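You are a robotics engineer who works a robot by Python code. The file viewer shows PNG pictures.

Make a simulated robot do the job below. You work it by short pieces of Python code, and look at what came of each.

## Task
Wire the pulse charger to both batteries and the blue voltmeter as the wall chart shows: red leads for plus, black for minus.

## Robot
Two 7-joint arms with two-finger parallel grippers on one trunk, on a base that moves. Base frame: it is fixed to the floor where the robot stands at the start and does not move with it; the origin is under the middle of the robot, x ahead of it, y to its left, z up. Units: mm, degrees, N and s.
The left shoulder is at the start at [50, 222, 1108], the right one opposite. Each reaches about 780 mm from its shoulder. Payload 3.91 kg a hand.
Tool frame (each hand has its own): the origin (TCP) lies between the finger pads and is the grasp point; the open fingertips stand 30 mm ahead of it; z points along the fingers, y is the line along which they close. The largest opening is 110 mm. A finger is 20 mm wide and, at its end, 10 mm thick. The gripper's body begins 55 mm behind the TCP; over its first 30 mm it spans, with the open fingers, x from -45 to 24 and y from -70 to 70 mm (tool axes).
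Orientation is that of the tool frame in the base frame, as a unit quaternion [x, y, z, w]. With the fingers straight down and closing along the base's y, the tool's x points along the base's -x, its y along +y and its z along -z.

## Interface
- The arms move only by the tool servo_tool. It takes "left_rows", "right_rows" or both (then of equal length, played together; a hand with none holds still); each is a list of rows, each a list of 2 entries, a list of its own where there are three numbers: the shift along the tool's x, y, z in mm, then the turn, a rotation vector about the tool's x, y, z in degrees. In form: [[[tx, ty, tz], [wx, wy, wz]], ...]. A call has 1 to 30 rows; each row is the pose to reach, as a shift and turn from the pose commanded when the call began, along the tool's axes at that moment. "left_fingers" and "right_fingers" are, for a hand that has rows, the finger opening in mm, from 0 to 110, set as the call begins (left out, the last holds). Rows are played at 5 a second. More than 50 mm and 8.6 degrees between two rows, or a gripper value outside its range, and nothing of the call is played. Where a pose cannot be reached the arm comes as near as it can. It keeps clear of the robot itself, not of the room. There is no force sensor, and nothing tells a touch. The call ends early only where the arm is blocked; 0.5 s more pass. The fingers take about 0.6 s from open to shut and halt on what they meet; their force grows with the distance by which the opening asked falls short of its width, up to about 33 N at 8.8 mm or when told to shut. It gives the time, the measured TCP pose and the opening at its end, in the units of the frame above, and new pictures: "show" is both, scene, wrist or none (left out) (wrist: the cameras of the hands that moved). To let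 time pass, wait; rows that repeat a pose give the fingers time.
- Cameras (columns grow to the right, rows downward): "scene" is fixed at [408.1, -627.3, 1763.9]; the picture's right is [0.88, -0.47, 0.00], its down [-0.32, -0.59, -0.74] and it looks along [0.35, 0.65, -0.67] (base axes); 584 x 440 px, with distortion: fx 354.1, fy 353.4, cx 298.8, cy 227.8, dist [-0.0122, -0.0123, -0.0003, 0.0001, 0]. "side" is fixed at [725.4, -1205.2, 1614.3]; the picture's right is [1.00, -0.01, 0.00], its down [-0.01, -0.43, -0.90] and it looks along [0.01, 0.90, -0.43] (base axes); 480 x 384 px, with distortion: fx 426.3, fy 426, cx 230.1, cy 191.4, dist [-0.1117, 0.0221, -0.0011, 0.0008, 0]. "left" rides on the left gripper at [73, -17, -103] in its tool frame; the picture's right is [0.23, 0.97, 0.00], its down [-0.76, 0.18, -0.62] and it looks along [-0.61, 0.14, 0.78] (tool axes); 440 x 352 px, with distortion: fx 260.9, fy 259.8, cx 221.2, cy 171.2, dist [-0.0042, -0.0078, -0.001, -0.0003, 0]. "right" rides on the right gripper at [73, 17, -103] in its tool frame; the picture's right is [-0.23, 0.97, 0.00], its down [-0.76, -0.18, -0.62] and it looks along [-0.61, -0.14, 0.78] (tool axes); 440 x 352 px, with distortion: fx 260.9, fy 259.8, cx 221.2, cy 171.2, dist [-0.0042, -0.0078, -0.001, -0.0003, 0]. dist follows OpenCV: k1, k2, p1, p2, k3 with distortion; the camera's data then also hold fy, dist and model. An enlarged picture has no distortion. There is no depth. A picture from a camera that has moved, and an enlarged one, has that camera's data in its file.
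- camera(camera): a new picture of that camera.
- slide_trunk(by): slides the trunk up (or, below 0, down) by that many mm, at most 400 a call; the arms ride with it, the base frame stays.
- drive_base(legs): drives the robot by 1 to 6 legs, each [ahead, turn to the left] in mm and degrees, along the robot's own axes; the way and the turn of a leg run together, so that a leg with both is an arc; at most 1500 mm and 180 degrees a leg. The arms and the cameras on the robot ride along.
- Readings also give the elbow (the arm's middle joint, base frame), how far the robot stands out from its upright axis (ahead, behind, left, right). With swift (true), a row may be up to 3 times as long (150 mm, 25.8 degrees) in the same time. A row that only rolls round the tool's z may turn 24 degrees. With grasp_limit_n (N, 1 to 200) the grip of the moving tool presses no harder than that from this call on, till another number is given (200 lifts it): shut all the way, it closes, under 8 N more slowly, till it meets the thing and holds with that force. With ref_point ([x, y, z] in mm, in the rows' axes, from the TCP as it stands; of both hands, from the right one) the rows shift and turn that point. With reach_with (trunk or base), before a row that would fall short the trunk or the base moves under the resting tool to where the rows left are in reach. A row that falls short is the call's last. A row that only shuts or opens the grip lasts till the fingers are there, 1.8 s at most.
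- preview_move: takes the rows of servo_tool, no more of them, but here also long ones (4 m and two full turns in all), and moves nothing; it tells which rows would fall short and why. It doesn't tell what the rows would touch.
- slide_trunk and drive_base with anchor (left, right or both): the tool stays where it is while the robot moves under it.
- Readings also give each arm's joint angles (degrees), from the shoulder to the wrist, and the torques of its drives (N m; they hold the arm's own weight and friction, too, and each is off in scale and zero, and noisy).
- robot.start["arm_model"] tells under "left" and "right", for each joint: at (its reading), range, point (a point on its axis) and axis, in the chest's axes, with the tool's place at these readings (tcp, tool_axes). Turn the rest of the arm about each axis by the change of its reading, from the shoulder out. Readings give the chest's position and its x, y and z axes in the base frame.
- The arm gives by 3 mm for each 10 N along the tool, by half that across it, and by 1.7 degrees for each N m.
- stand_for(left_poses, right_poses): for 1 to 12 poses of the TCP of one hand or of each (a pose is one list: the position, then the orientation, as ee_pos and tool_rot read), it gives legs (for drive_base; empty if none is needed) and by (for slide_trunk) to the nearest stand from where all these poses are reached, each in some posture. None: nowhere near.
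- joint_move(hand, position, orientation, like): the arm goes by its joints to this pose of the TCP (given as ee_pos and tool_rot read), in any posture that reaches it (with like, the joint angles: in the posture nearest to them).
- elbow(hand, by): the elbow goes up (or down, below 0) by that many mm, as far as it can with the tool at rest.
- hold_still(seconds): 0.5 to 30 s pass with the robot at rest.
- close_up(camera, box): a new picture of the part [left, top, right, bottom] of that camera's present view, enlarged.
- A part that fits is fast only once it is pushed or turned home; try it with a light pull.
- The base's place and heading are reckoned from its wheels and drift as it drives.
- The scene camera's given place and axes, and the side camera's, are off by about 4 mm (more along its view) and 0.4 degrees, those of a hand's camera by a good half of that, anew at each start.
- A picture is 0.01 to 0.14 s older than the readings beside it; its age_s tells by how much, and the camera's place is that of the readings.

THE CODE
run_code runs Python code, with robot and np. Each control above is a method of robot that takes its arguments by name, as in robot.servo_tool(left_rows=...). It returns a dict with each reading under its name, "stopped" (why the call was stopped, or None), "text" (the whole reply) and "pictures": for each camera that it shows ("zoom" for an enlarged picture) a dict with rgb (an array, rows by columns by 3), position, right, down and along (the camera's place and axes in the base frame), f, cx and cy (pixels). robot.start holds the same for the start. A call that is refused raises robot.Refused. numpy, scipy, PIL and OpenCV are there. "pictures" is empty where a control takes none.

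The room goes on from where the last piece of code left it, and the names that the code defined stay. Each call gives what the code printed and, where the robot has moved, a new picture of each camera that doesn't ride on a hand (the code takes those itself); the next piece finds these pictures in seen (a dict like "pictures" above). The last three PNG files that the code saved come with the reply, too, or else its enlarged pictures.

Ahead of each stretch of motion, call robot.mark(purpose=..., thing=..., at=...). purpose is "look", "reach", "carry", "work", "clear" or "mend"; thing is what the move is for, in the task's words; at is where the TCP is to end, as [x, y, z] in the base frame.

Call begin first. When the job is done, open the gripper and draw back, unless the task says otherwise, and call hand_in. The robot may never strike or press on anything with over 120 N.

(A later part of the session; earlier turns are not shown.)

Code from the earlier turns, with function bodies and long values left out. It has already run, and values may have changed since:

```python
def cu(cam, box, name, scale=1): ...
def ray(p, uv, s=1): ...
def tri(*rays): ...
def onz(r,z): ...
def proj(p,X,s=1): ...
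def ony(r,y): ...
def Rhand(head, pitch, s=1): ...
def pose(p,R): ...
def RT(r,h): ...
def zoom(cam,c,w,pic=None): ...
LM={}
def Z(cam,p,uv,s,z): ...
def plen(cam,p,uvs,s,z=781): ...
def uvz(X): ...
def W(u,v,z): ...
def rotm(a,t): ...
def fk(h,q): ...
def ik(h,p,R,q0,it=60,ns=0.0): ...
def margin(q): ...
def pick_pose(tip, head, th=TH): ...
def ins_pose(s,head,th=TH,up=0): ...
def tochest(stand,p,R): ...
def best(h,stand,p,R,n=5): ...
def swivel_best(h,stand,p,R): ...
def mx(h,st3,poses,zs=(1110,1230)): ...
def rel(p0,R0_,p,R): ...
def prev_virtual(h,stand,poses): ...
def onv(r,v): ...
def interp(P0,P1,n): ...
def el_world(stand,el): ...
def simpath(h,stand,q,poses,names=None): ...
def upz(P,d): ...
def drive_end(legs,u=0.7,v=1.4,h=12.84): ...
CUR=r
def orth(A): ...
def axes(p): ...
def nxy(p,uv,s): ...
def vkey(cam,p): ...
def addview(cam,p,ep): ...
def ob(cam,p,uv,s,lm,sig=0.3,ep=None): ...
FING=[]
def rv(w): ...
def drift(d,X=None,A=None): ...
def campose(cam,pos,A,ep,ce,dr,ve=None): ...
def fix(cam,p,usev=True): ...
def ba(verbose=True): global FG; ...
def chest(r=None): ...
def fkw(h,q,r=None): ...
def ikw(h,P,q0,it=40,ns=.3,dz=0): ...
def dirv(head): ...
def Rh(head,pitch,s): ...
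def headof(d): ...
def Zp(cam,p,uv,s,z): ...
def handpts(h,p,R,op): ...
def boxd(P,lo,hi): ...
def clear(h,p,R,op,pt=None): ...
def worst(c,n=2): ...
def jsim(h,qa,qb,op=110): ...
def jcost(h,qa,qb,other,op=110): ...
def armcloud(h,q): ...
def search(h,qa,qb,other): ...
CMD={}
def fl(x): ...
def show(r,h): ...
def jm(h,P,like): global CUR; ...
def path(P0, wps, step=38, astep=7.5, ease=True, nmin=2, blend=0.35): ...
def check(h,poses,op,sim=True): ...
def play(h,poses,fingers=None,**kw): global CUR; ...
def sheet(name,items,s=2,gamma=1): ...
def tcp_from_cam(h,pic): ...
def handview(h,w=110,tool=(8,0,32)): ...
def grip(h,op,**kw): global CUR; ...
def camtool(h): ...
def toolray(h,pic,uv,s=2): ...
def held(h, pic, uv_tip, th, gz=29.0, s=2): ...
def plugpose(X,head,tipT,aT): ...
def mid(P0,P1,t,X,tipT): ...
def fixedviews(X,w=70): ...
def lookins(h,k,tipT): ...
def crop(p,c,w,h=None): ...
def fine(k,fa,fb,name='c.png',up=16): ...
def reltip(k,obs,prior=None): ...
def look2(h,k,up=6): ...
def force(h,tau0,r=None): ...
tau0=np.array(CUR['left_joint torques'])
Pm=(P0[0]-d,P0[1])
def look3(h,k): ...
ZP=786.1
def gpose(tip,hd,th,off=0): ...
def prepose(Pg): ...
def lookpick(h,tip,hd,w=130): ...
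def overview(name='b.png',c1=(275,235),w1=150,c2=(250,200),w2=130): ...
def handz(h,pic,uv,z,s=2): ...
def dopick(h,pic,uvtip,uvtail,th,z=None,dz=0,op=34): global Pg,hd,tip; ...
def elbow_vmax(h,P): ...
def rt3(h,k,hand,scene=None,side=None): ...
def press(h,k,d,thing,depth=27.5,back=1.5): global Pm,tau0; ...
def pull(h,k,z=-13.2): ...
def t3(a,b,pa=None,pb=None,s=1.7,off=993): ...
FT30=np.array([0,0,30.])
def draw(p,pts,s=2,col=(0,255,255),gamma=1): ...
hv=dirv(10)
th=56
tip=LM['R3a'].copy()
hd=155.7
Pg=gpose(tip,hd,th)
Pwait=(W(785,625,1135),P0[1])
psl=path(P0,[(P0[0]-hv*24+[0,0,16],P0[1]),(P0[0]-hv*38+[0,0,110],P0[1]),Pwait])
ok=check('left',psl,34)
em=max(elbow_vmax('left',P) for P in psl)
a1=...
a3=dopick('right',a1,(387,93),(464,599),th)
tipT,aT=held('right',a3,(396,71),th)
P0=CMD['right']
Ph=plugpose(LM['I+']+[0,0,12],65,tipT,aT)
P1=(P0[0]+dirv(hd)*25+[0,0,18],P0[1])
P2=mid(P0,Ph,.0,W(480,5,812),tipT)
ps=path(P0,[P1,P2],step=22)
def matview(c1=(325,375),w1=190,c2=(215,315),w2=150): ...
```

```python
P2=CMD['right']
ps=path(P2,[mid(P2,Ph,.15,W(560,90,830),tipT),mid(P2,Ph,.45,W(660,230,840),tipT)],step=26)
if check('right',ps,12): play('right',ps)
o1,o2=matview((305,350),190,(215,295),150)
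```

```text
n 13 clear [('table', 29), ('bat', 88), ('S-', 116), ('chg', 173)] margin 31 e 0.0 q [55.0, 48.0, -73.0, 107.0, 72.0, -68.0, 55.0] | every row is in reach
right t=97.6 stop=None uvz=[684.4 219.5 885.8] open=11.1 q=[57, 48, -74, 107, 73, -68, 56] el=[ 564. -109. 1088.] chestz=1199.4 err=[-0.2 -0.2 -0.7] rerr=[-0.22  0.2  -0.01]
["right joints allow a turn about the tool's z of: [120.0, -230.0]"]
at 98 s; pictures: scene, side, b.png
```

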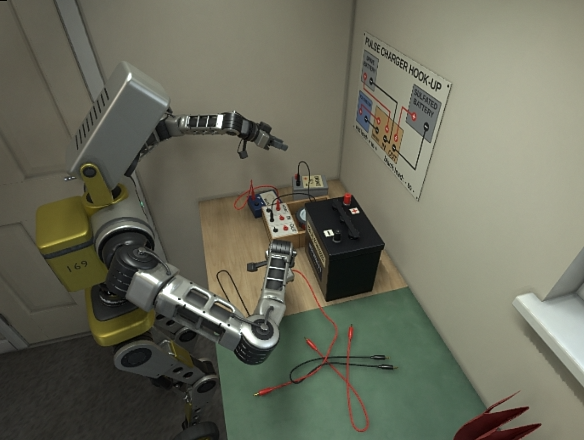

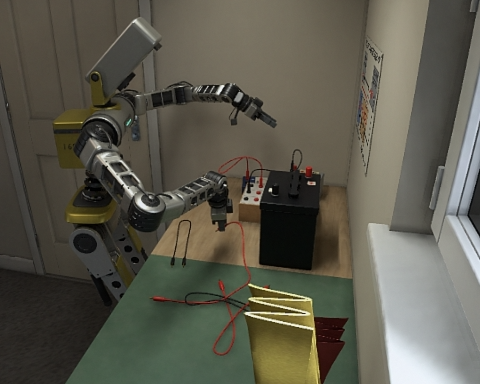

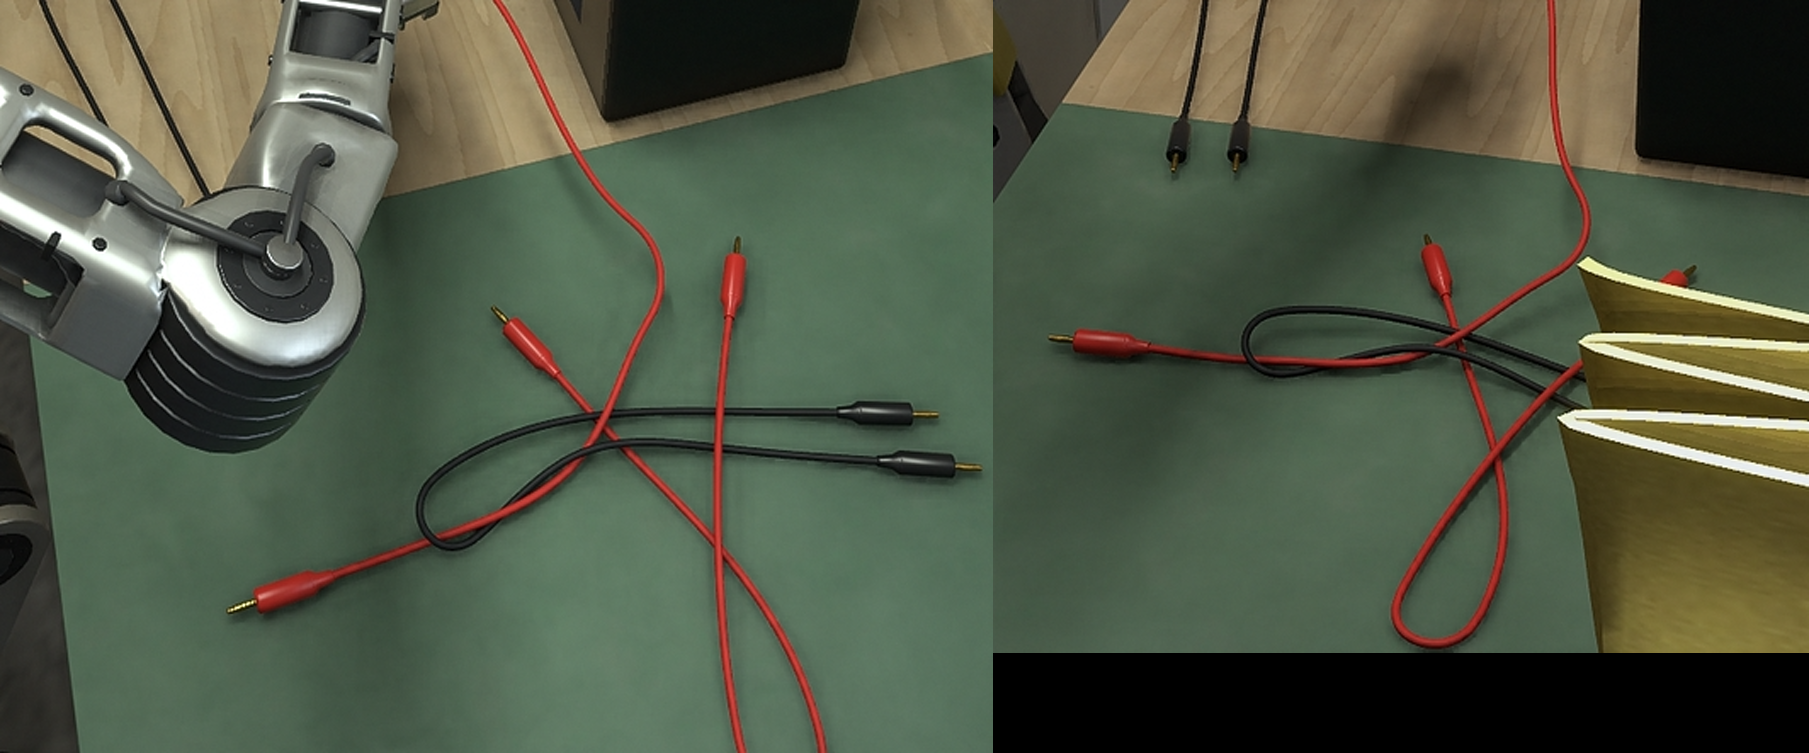

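```python
Ph=plugpose(LM['I+']+[0,0,12],68,tipT,aT)
P3=CMD['right']
psA=path(P3,[mid(P3,Ph,.6,W(700,360,895),tipT),mid(P3,Ph,.95,W(738,445,905),tipT)],step=22)
psB=path(psA[-1],[(Ph[0]-dirv(68)*25+[0,0,12],Ph[1]),Ph],step=22)
if check('right',psA+psB,12): play('right',psA)
o1,o2=matview((305,335),190,(215,285),150)
```

```text
n 18 clear [('bat', 24), ('chg', 34), ('table', 77), ('S-', 105)] margin 33 e 0.0 q [63.0, 11.0, -81.0, 73.0, 52.0, -30.0, 14.0] | every row is in reach
right t=100.5 stop=None uvz=[728.9 423.9 952.5] open=11.1 q=[63, 26, -80, 95, 47, -38, 25] el=[ 606.   -1. 1073.] chestz=1198.2 err=[-0.9 -0.2 -1.2] rerr=[ 0.12 -0.21  0.13]
["right joints allow a turn about the tool's z of: [200.0, -330.0]"]
at 101 s; pictures: scene, side, b.png
```

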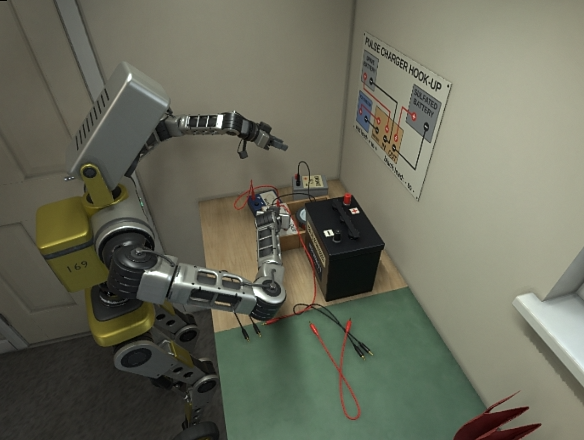

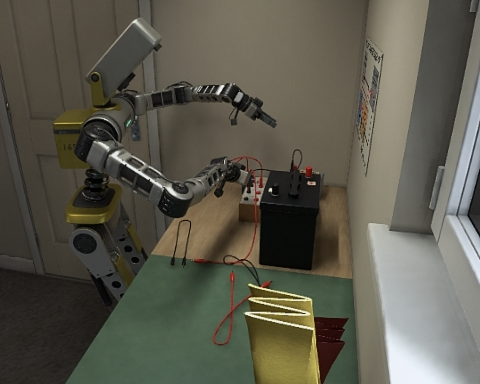

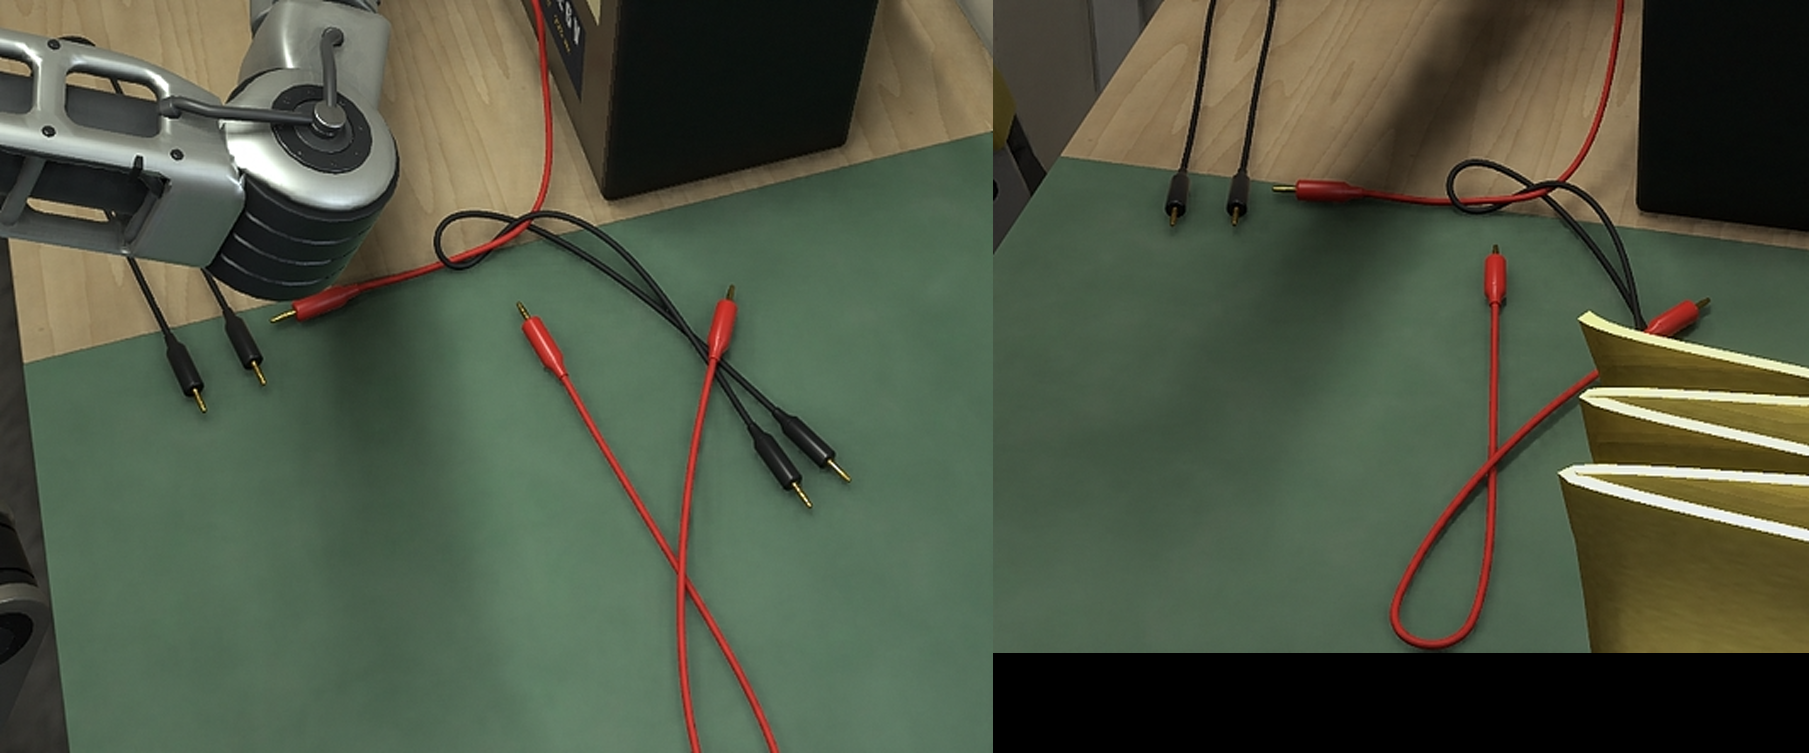

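```python
play('right',psB)
hz,ca,cb=look2('right','I+',10); o1,o2=overview(c1=(285,225),w1=130,c2=(250,195),w2=110)
```

```text
right t=102.5 stop=None uvz=[755.  498.8 928.6] open=11.1 q=[64, 11, -82, 73, 52, -30, 15] el=[ 608.   80. 1068.] chestz=1198.2 err=[-1.6  1.1 -0.9] rerr=[-0.16  0.04  0.1 ]
["right joints allow a turn about the tool's z of: [210.0, -350.0]"]
torques [13.07, -2.64, 5.25, 3.48, -0.04, 0.99, -0.12]
at 104 s; pictures: scene, side, a.png, b.png
```

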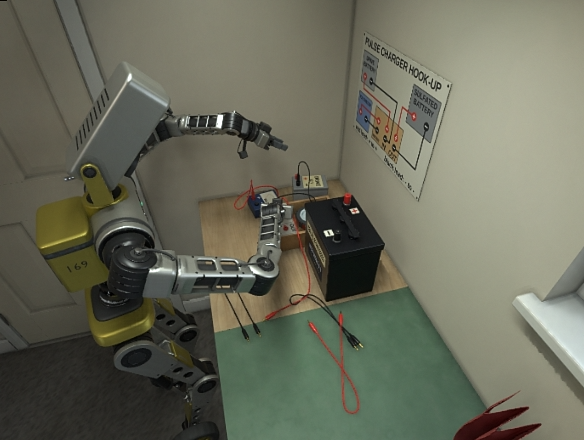

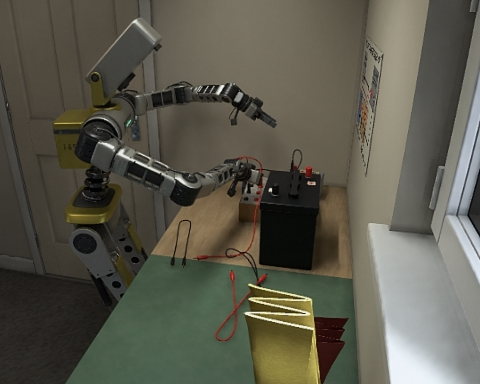

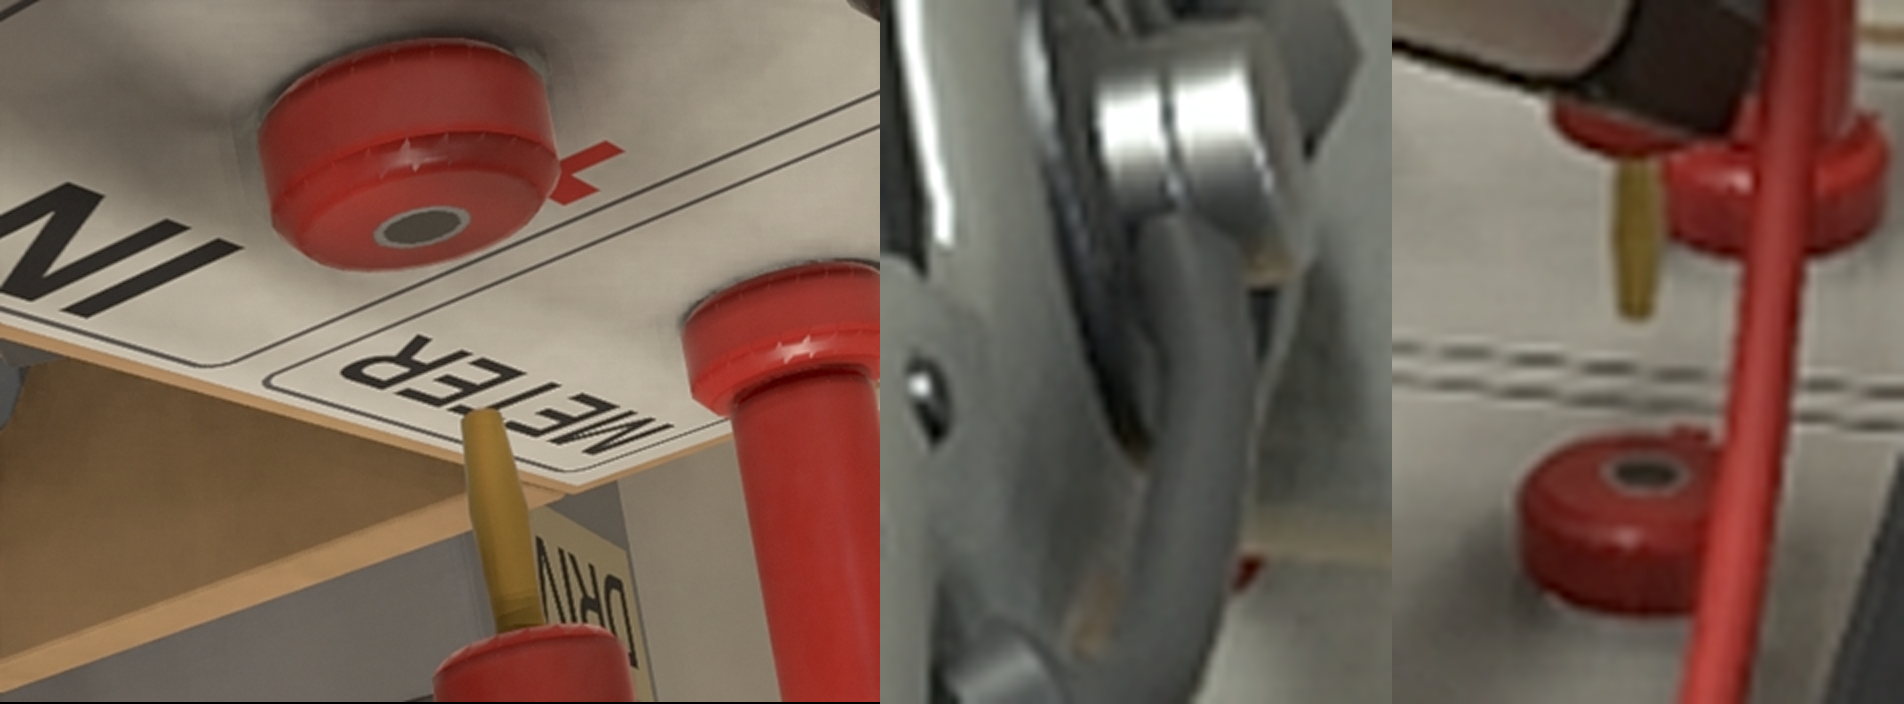

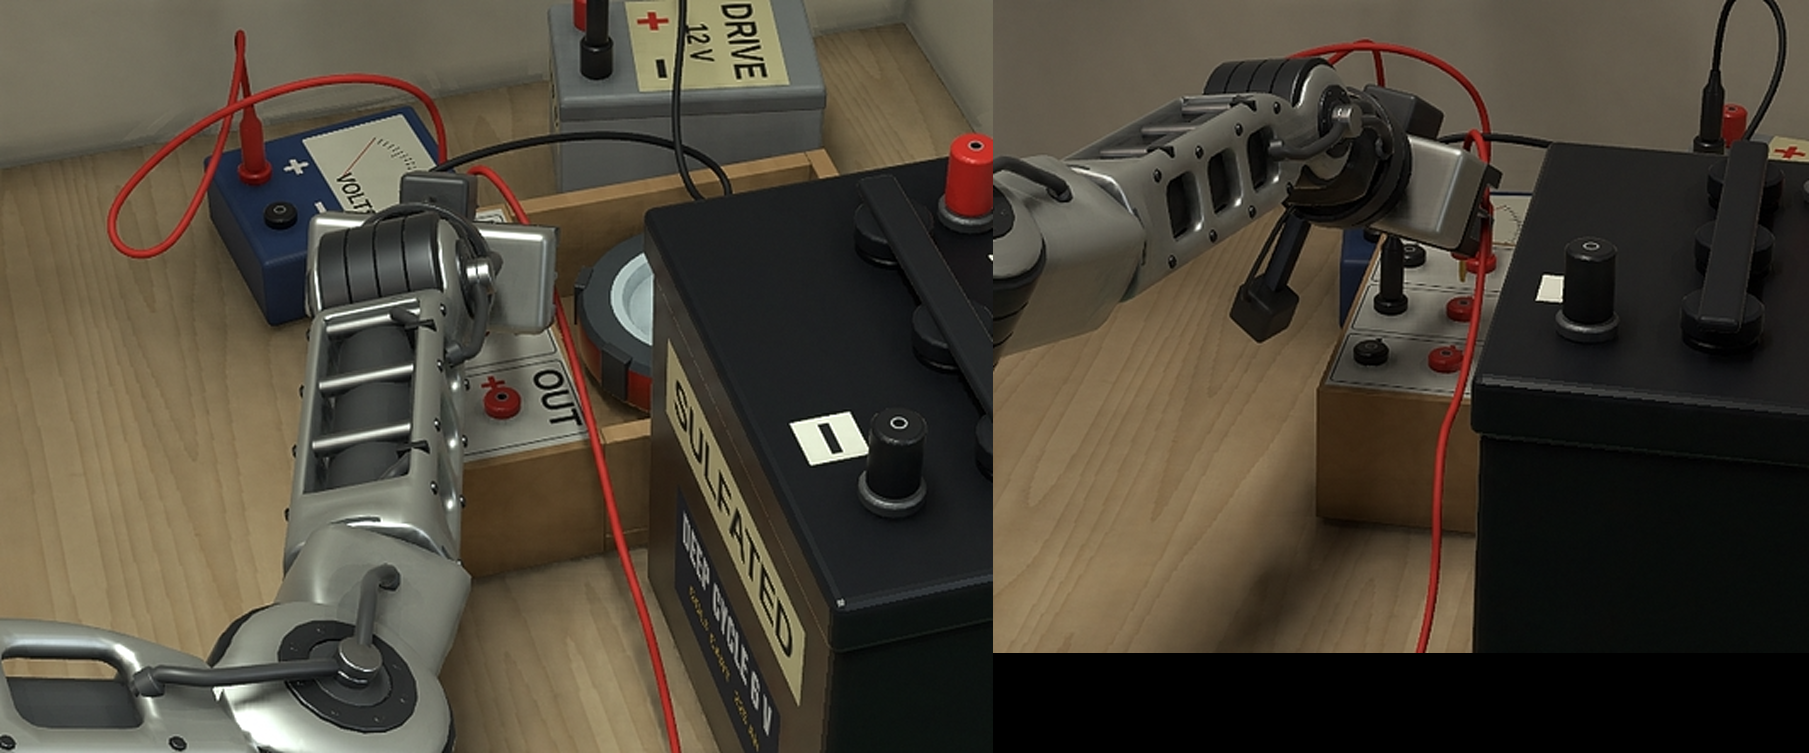

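```python
d=rt3('right','I+',((481,413),(422,227)),None,((1636,316),(1645,473)))
d0=reltip('I+',[('right',hz,2,(481,413),(422,227)),('side',cb,8,(1636-1392,316),(1645-1392,473))])
```

```text
by kinematics [ 0.  0. 12.] tipT now [26.37 -0.1  46.78]
tip-socket uvz [-1.19  0.79 12.15] res [0.03, 0.05]
tip-socket uvz [-1.19  0.87 12.14] res [0.01, 0.04]
at 104 s; pictures: none, as the robot has not moved
```

```python
press('right','I+',d,'red plug into IN plus'); hz=look3('right','I+')
```

```text
right t=106.5 stop=None uvz=[756.8 496.6 900.9] open=11.1 q=[62, 10, -85, 69, 52, -24, 13] el=[ 602.   82. 1063.] chestz=1198.9 err=[-0.5  1.1 11. ] rerr=[ 0.96 -0.5   0.42]
["right joints allow a turn about the tool's z of: [210.0, -350.0]"]
F [-0.53  1.29 13.76]
at 106 s; pictures: scene, side, a.png
```

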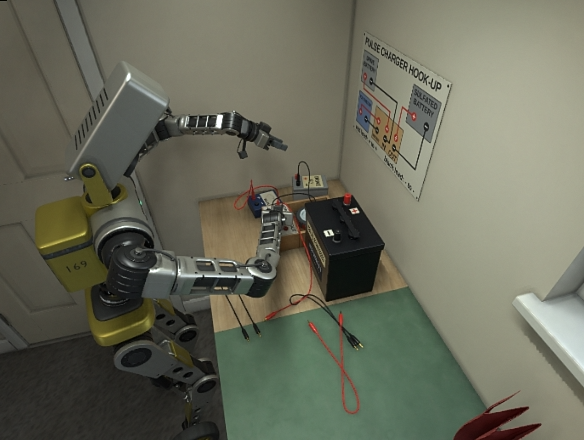

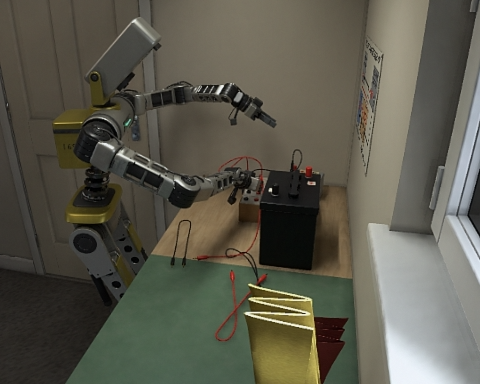

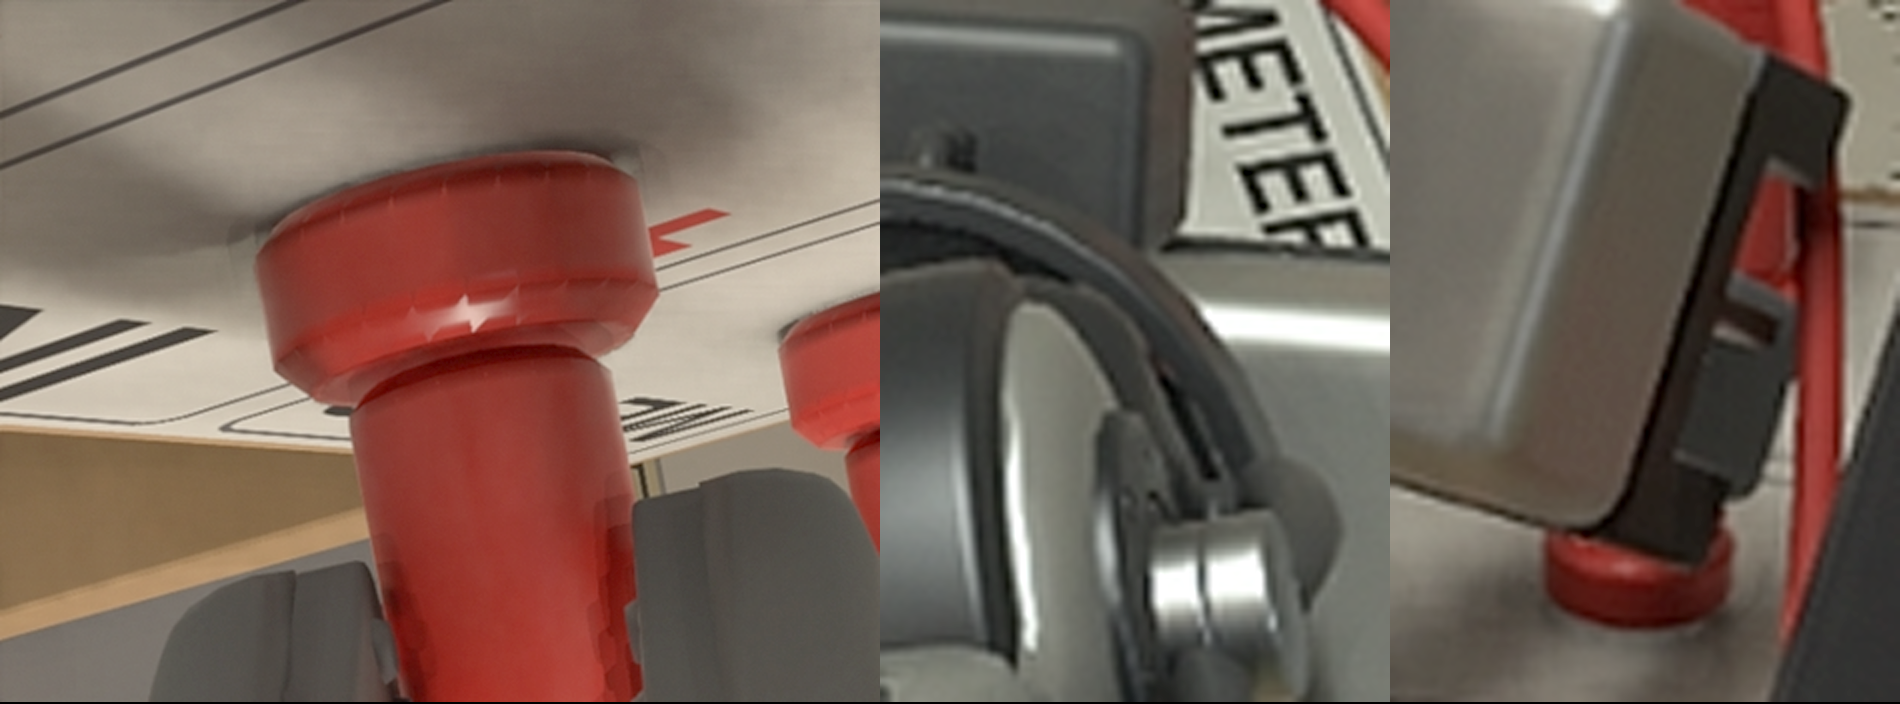

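```python
hzA=hz
P0=CMD['right']; play('right',[upz(P0,-2),upz(P0,-3.5)]); print('F',force('right',tau0))
hzB=handview('right',74,tool=tuple(tipT-aT*15))
hz=pull('right','I+',-13.3)
sheet('a.png',[('right',crop(z_,(230,170),280,200),[]) for z_ in (hzA,hzB,hz)],s=2.2,gamma=.7)
k1=zoom('scene',(312,315),110); k2=zoom('side',(235,265),90)
sheet('b.png',[('scene',k1,[]),('side',k2,[])],s=1.7,gamma=.8)
```

```text
right t=107.0 stop=None uvz=[756.7 496.5 900.8] open=11.1 q=[62, 10, -85, 68, 52, -23, 13] el=[ 601.   83. 1060.] chestz=1199.5 err=[-0.6  1.  14.4] rerr=[ 1.32 -0.53  0.42]
["right joints allow a turn about the tool's z of: [210.0, -350.0]"]
F [-4.98 -5.98 21.63]
right t=107.9 stop=None uvz=[757.  496.4 901.2] open=11.1 q=[62, 10, -84, 69, 53, -26, 13] el=[ 602.   85. 1063.] chestz=1199.1 err=[-0.8 -0.4 -2.9] rerr=[-0.32  0.37  0.18]
["right joints allow a turn about the tool's z of: [210.0, -350.0]"]
F [-0.59  1.27 -3.07]
at 108 s; pictures: scene, side, a.png, b.png
```

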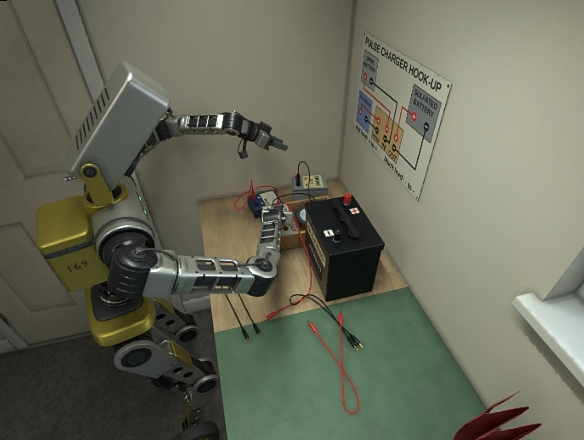

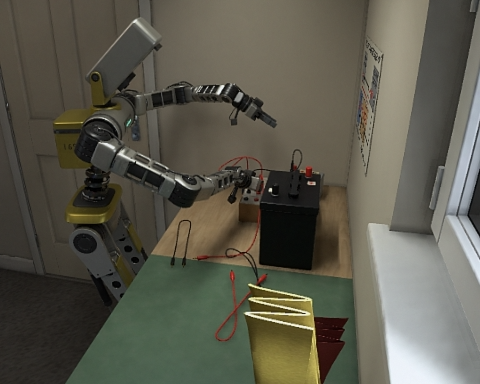

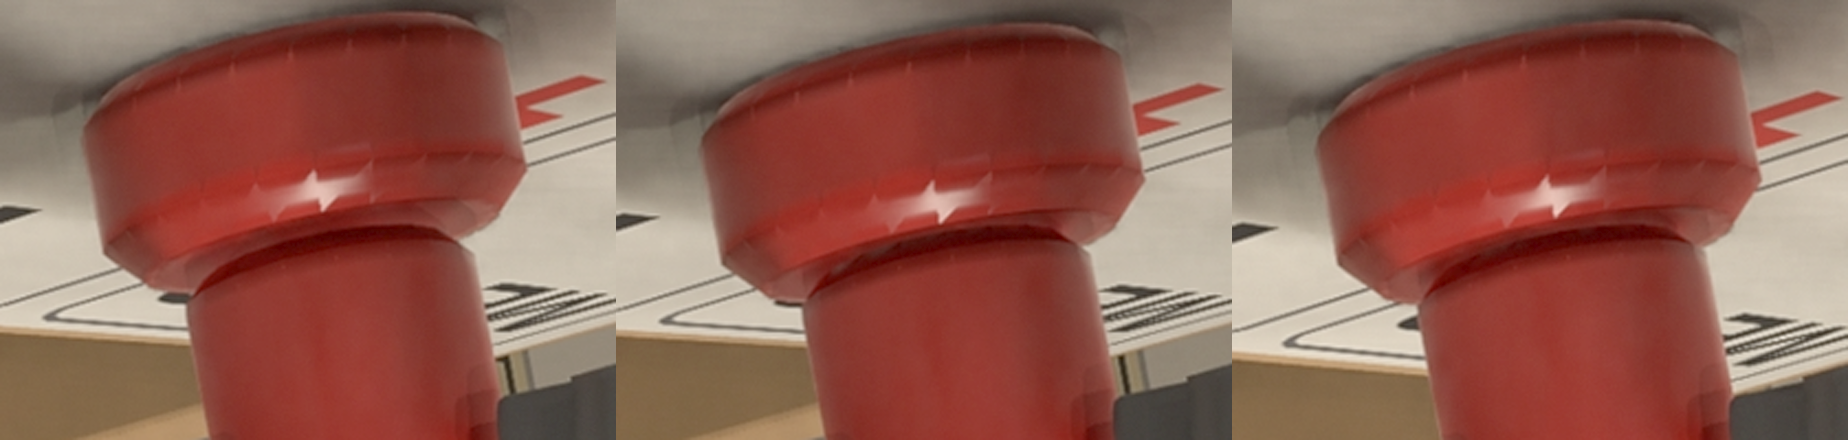

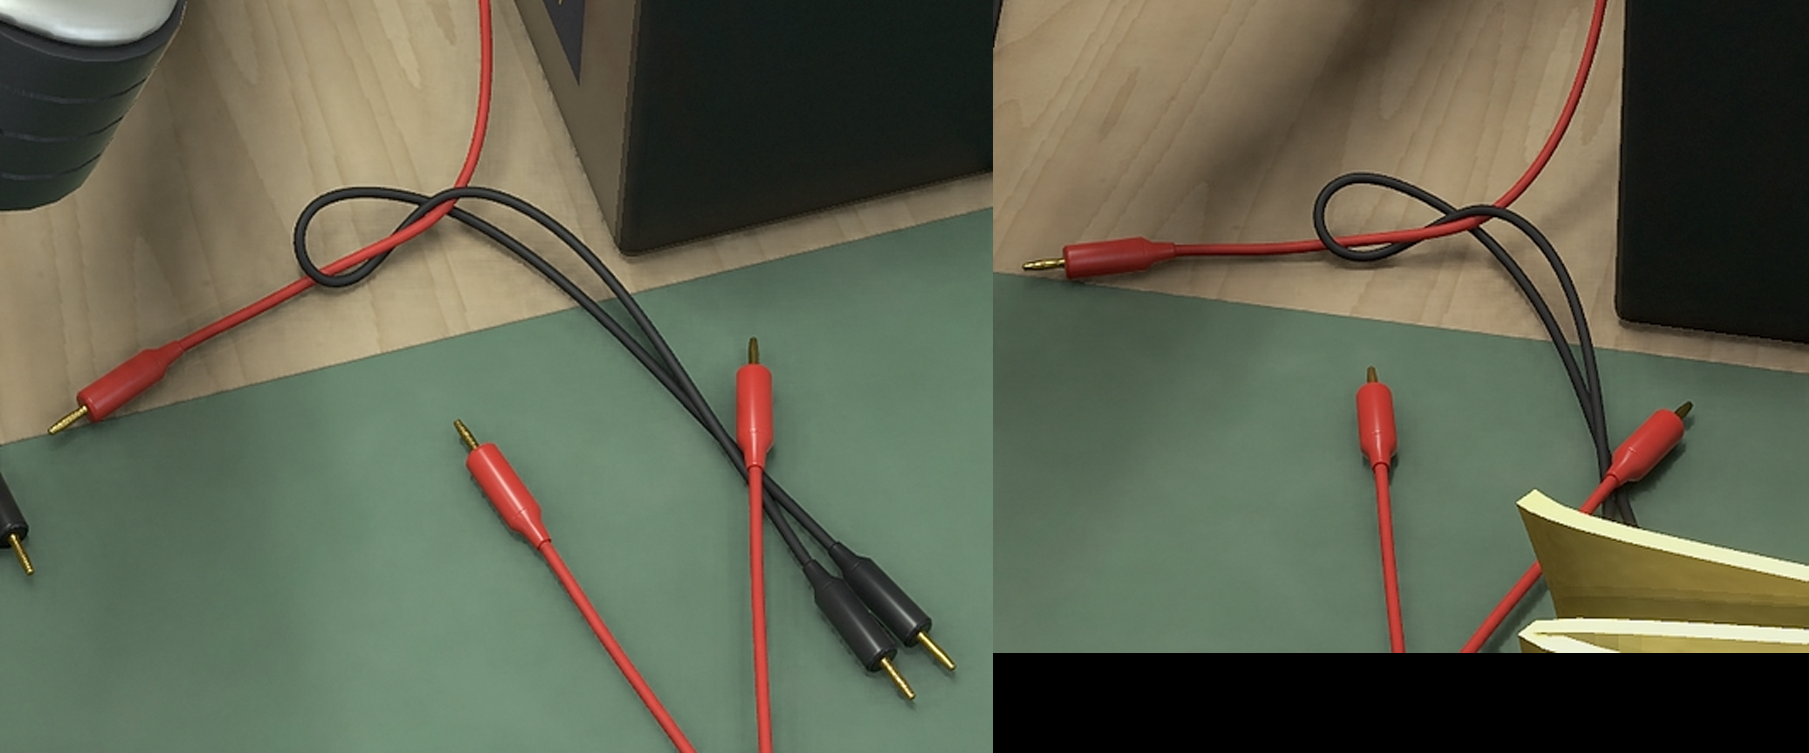

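```python
def epi(cA,pA,uvA,cB,pB,curveB,s=1.7):
    # point on curve in B closest to the ray of A
    rA=ray(fix(cA,pA),uvA,s); C=np.array(curveB,float); best=None
    for a,b in zip(C[:-1],C[1:]):
        for t in np.linspace(0,1,20):
            X,e=tri(rA,ray(fix(cB,pB),a+(b-a)*t,s))
            dd=np.linalg.norm(np.cross(X-rA[0],rA[1]))
            if best is None or dd<best[0]: best=(dd,X)
    return best[1],best[0]
sideloop=[(x-993,y) for x,y in [(1478,232),(1448,210),(1400,186),(1362,177),(1335,186),(1320,208),(1322,230),(1335,248),(1365,257),(1400,246),(1440,224),(1480,210)]]
for uv,seg in [((420,200),(0,3)),((380,192),(0,4)),((350,192),(1,5)),((320,203),(2,6)),((300,240),(4,8)),((310,272),(5,9)),((340,282),(7,10)),((400,228),(9,12))]:
    X,e=epi('scene',k1,uv,'side',k2,sideloop[seg[0]:seg[1]]); print(uv,uvz(X).round(1),round(e,2))
print('R3b tip',t3((51,432),(1024,267),k1,k2),'tail',t3((182,345),(1175,250),k1,k2))
print('R2b',t3((459,422),(1372,369),k1,k2),t3((545,543),(1382,465),k1,k2)); print('R2a',t3((753,340),(1690,403),k1,k2),t3((755,467),(1613,477),k1,k2))
print('K3',[uvz(Zp('scene',k1,uv,1.7,ZP)).round() for uv in ((912,697),(808,565),(953,668),(835,548))])
print('cross',t3((450,205),(1480,220),k1,k2))
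```

```text
(420, 200) [759.9 185.4 797.6] 0.03
(380, 192) [746.3 192.6 798.2] 0.07
(350, 192) [734.6 192.5 802.3] 0.0
(320, 203) [721.9 188.4 805.1] 0.12
(300, 240) [711.6 178.5 799.1] 0.02
(310, 272) [713.1 168.  793.7] 0.62
(340, 282) [722.8 163.  789.8] 0.02
(400, 228) [750.8 180.2 790.6] 0.18
R3b tip (array([608., 130., 787.]), [0.0, 0.0]) tail (array([660., 153., 788.]), [0.3, 0.3])
R2b (array([749.,  95., 788.]), [0.1, 0.1]) (array([764.,  41., 788.]), [0.4, 0.4])
R2a (array([863., 101., 787.]), [0.6, 0.6]) (array([843.,  49., 791.]), [0.4, 0.4])
K3 [array([864., -45., 786.]), array([848.,  10., 786.]), array([881., -39., 786.]), array([860.,  14., 786.])]
cross (array([771., 181., 798.]), [1.1, 1.1])
at 108 s; pictures: none, as the robot has not moved
```

```python
P0=(Pm[0]+[0,0,-15.5],Pm[1]); Pout=(P0[0]-P0[1][:,2]*50+[0,0,5],P0[1])
Rl=Rh(18,80,-1); XL=W(729,191.3,803.8)
Pl=(XL-Rl[:,2]*24.5,Rl); Plpre=upz(Pl,40)
ps=path(P0,[Pout,mid(Pout,Plpre,.35,W(705,360,915),FT30),mid(Pout,Plpre,.9,W(715,230,880),FT30),Plpre])
if check('right',ps+[Pl],22):
    robot.mark(purpose='clear',thing='red plug in IN plus',at=fl(Pout[0]))
    play('right',[P0,P0],21)
    robot.mark(purpose='reach',thing='black lead hooked on the red lead',at=fl(Pl[0]))
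    play('right',ps)
    La=robot.camera(camera='right')['pictures']['right']; a1=zoom('right',proj(fix('right',La),XL),150)
    loop=[W(*x) for x in ([759.9,185.4,797.6],[746.3,192.6,798.2],[734.6,192.5,802.3],[721.9,188.4,805.1],[711.6,178.5,799.1],[713.1,168,793.7])]
    sheet('a.png',[('right',a1,loop),('right',La,[])],gamma=.7)
    o1,o2=overview(c1=(290,265),w1=170,c2=(240,225),w2=140)
```

```text
n 14 clear [('table', 17), ('chg', 18), ('bat', 27), ('S-', 85)] margin 31 e 0.0 q [56.0, 41.0, -80.0, 97.0, 56.0, -74.0, 53.0] | every row is in reach
right t=108.8 stop=None uvz=[757.8 495.5 902.1] open=21.2 q=[62, 10, -84, 69, 54, -25, 13] el=[ 604.   79. 1060.] chestz=1199.4 err=[ 0.  -1.4  0.2] rerr=[0.14 0.23 0.2 ]
["right joints allow a turn about the tool's z of: [210.0, -350.0]"]
right t=111.8 stop=None uvz=[723.7 189.3 868.1] open=21.2 q=[58, 43, -76, 102, 58, -80, 53] el=[ 579.  -84. 1082.] chestz=1198.9 err=[-1.2 -0.7  0.2] rerr=[-0.1  -0.02  0.01]
["right joints allow a turn about the tool's z of: [170.0, -230.0]"]
at 112 s; pictures: scene, side, a.png, b.png
```

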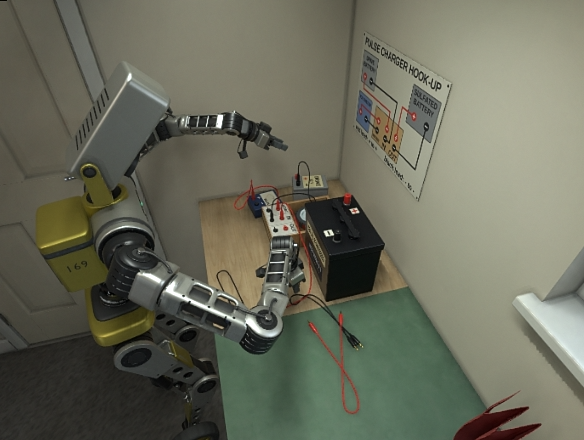

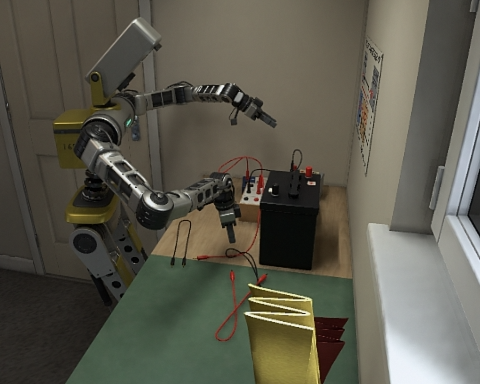

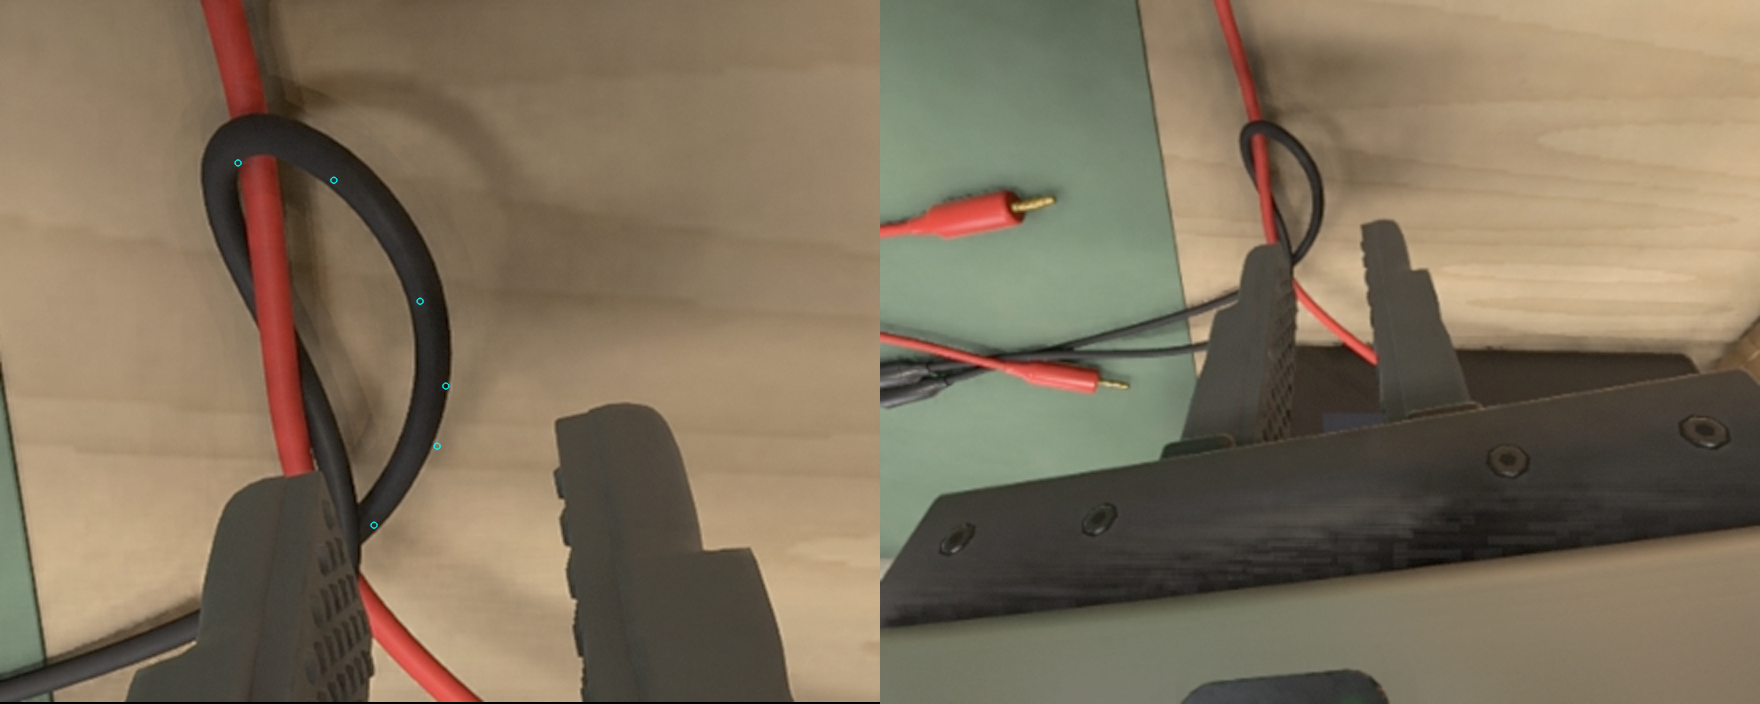

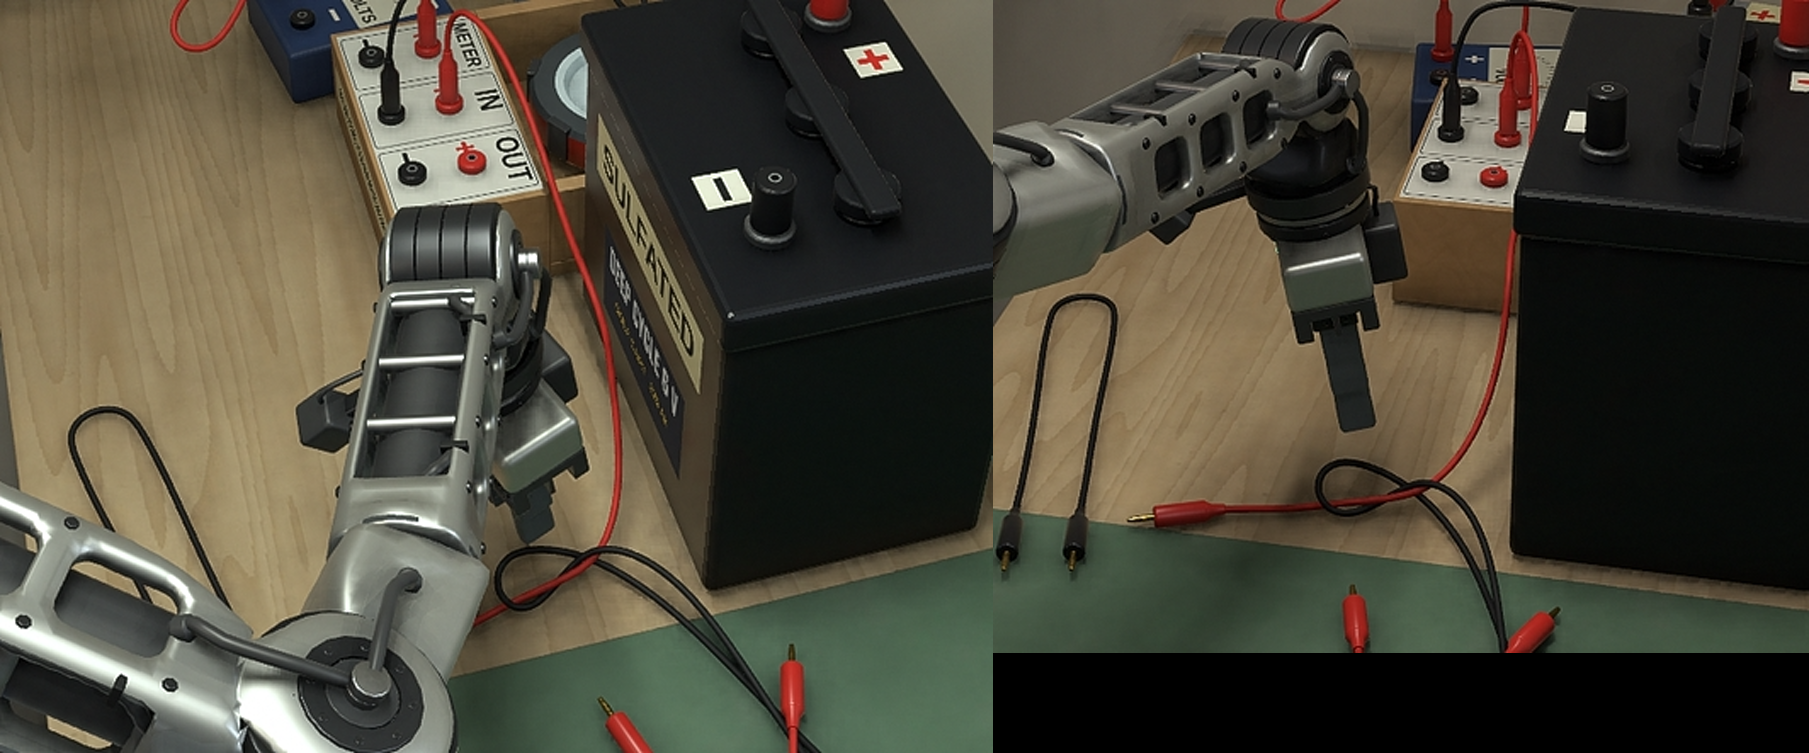

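```python
def handray(h,pic,uv,s=2):
    o,d=toolray(h,pic,uv,s); p_,R_=CMD[h]; return p_+R_@o,R_@d
def epi2(rA,raysB):
    best=None
    for a,b in zip(raysB[:-1],raysB[1:]):
        for t in np.linspace(0,1,20):
            dd_=a[1]*(1-t)+b[1]*t; X,e=tri(rA,(a[0],dd_/np.linalg.norm(dd_))); dd=np.linalg.norm(np.cross(X-rA[0],rA[1]))
            if best is None or dd<best[0]: best=(dd,X)
    return best[1],best[0]
hc=[handray('right',a1,uv) for uv in [(265,133),(305,143),(345,168),(400,235),(425,290),(433,350),(427,420),(395,490),(365,525)]]
for uv in [(400,195),(380,192),(350,192),(320,203),(303,225)]:
    X,e=epi2(ray(fix('scene',k1),uv,1.7),hc); print(uv,uvz(X).round(1),round(e,2))
rc=[handray('right',a1,uv) for uv in [(225,10),(250,120),(268,250),(285,380),(300,470)]]
for uv in [(280,295),(330,272),(365,255),(400,238)]:
    X,e=epi2(ray(fix('scene',k1),uv,1.7),rc); print('red',uv,uvz(X).round(1),round(e,2))
```

```text
(400, 195) [753.  188.6 799. ] 0.02
(380, 192) [745.6 190.2 801.3] 0.05
(350, 192) [734.  190.4 805.1] 0.02
(320, 203) [721.9 188.2 805.5] 0.01
(303, 225) [713.7 181.8 803.1] 0.05
red (280, 295) [701.6 166.1 786.5] 1.07
red (330, 272) [720.7 169.9 787.4] 0.11
red (365, 255) [734.8 171.9 790.2] 0.06
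red (400, 238) [748.9 174.1 792.7] 0.12
at 112 s; pictures: none, as the robot has not moved
```

```python
Rl=Rh(14,80,-1); XL=W(728,189.6,805.2); Pl=(XL-Rl[:,2]*23.7,Rl)
play('right',path(CMD['right'],[Pl],step=18)); grip('right',0)
z_=handview('right',120,tool=(0,0,28)); sheet('a.png',[('right',z_,[])],gamma=.6)
LT=np.array([0,0,23.7])
def lp(u,v,z,head,pitch=80):
    R=Rh(head,pitch,-1); return W(u,v,z)-R@LT,R
if 1<CUR['right_opening']<5:
    ps=path(Pl,[lp(695,172,818,16),lp(645,110,832,30),lp(620,55,840,42)],step=18)
    robot.mark(purpose='work',thing='black lead off the red lead',at=fl(ps[-1][0]))
    if check('right',ps,4): play('right',ps)
o1,o2=overview(c1=(300,320),w1=170,c2=(225,265),w2=120)
```

```text
right t=112.9 stop=None uvz=[723.2 187.  828. ] open=21.2 q=[56, 41, -79, 97, 55, -76, 57] el=[ 575.  -79. 1068.] chestz=1198.7 err=[-0.8 -1.6 -0.5] rerr=[-0.25  0.07  0.09]
["right joints allow a turn about the tool's z of: [170.0, -240.0]"]
right t=113.5 stop=None uvz=[724.8 188.  828.7] open=3.6 q=[56, 41, -79, 98, 55, -76, 57] el=[ 576.  -79. 1066.] chestz=1198.7 err=[ 0.7 -0.6  0.2] rerr=[0.   0.02 0.11]
["right joints allow a turn about the tool's z of: [170.0, -240.0]"]
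n 12 clear [('table', 21), ('bat', 67), ('S-', 96), ('chg', 165)] margin 16 e 0.0 q [51.0, 78.0, -82.0, 128.0, 60.0, -63.0, 27.0] | every row is in reach
right t=116.2 stop=None uvz=[618.   50.8 862.6] open=3.6 q=[49, 78, -80, 128, 59, -63, 28] el=[ 472. -214. 1145.] chestz=1198.6 err=[ 1.  -1.4 -0.7] rerr=[ 0.07 -0.29 -0.46]
["right joints allow a turn about the tool's z of: [140.0, -200.0]"]
at 116 s; pictures: scene, side, a.png, b.png
```

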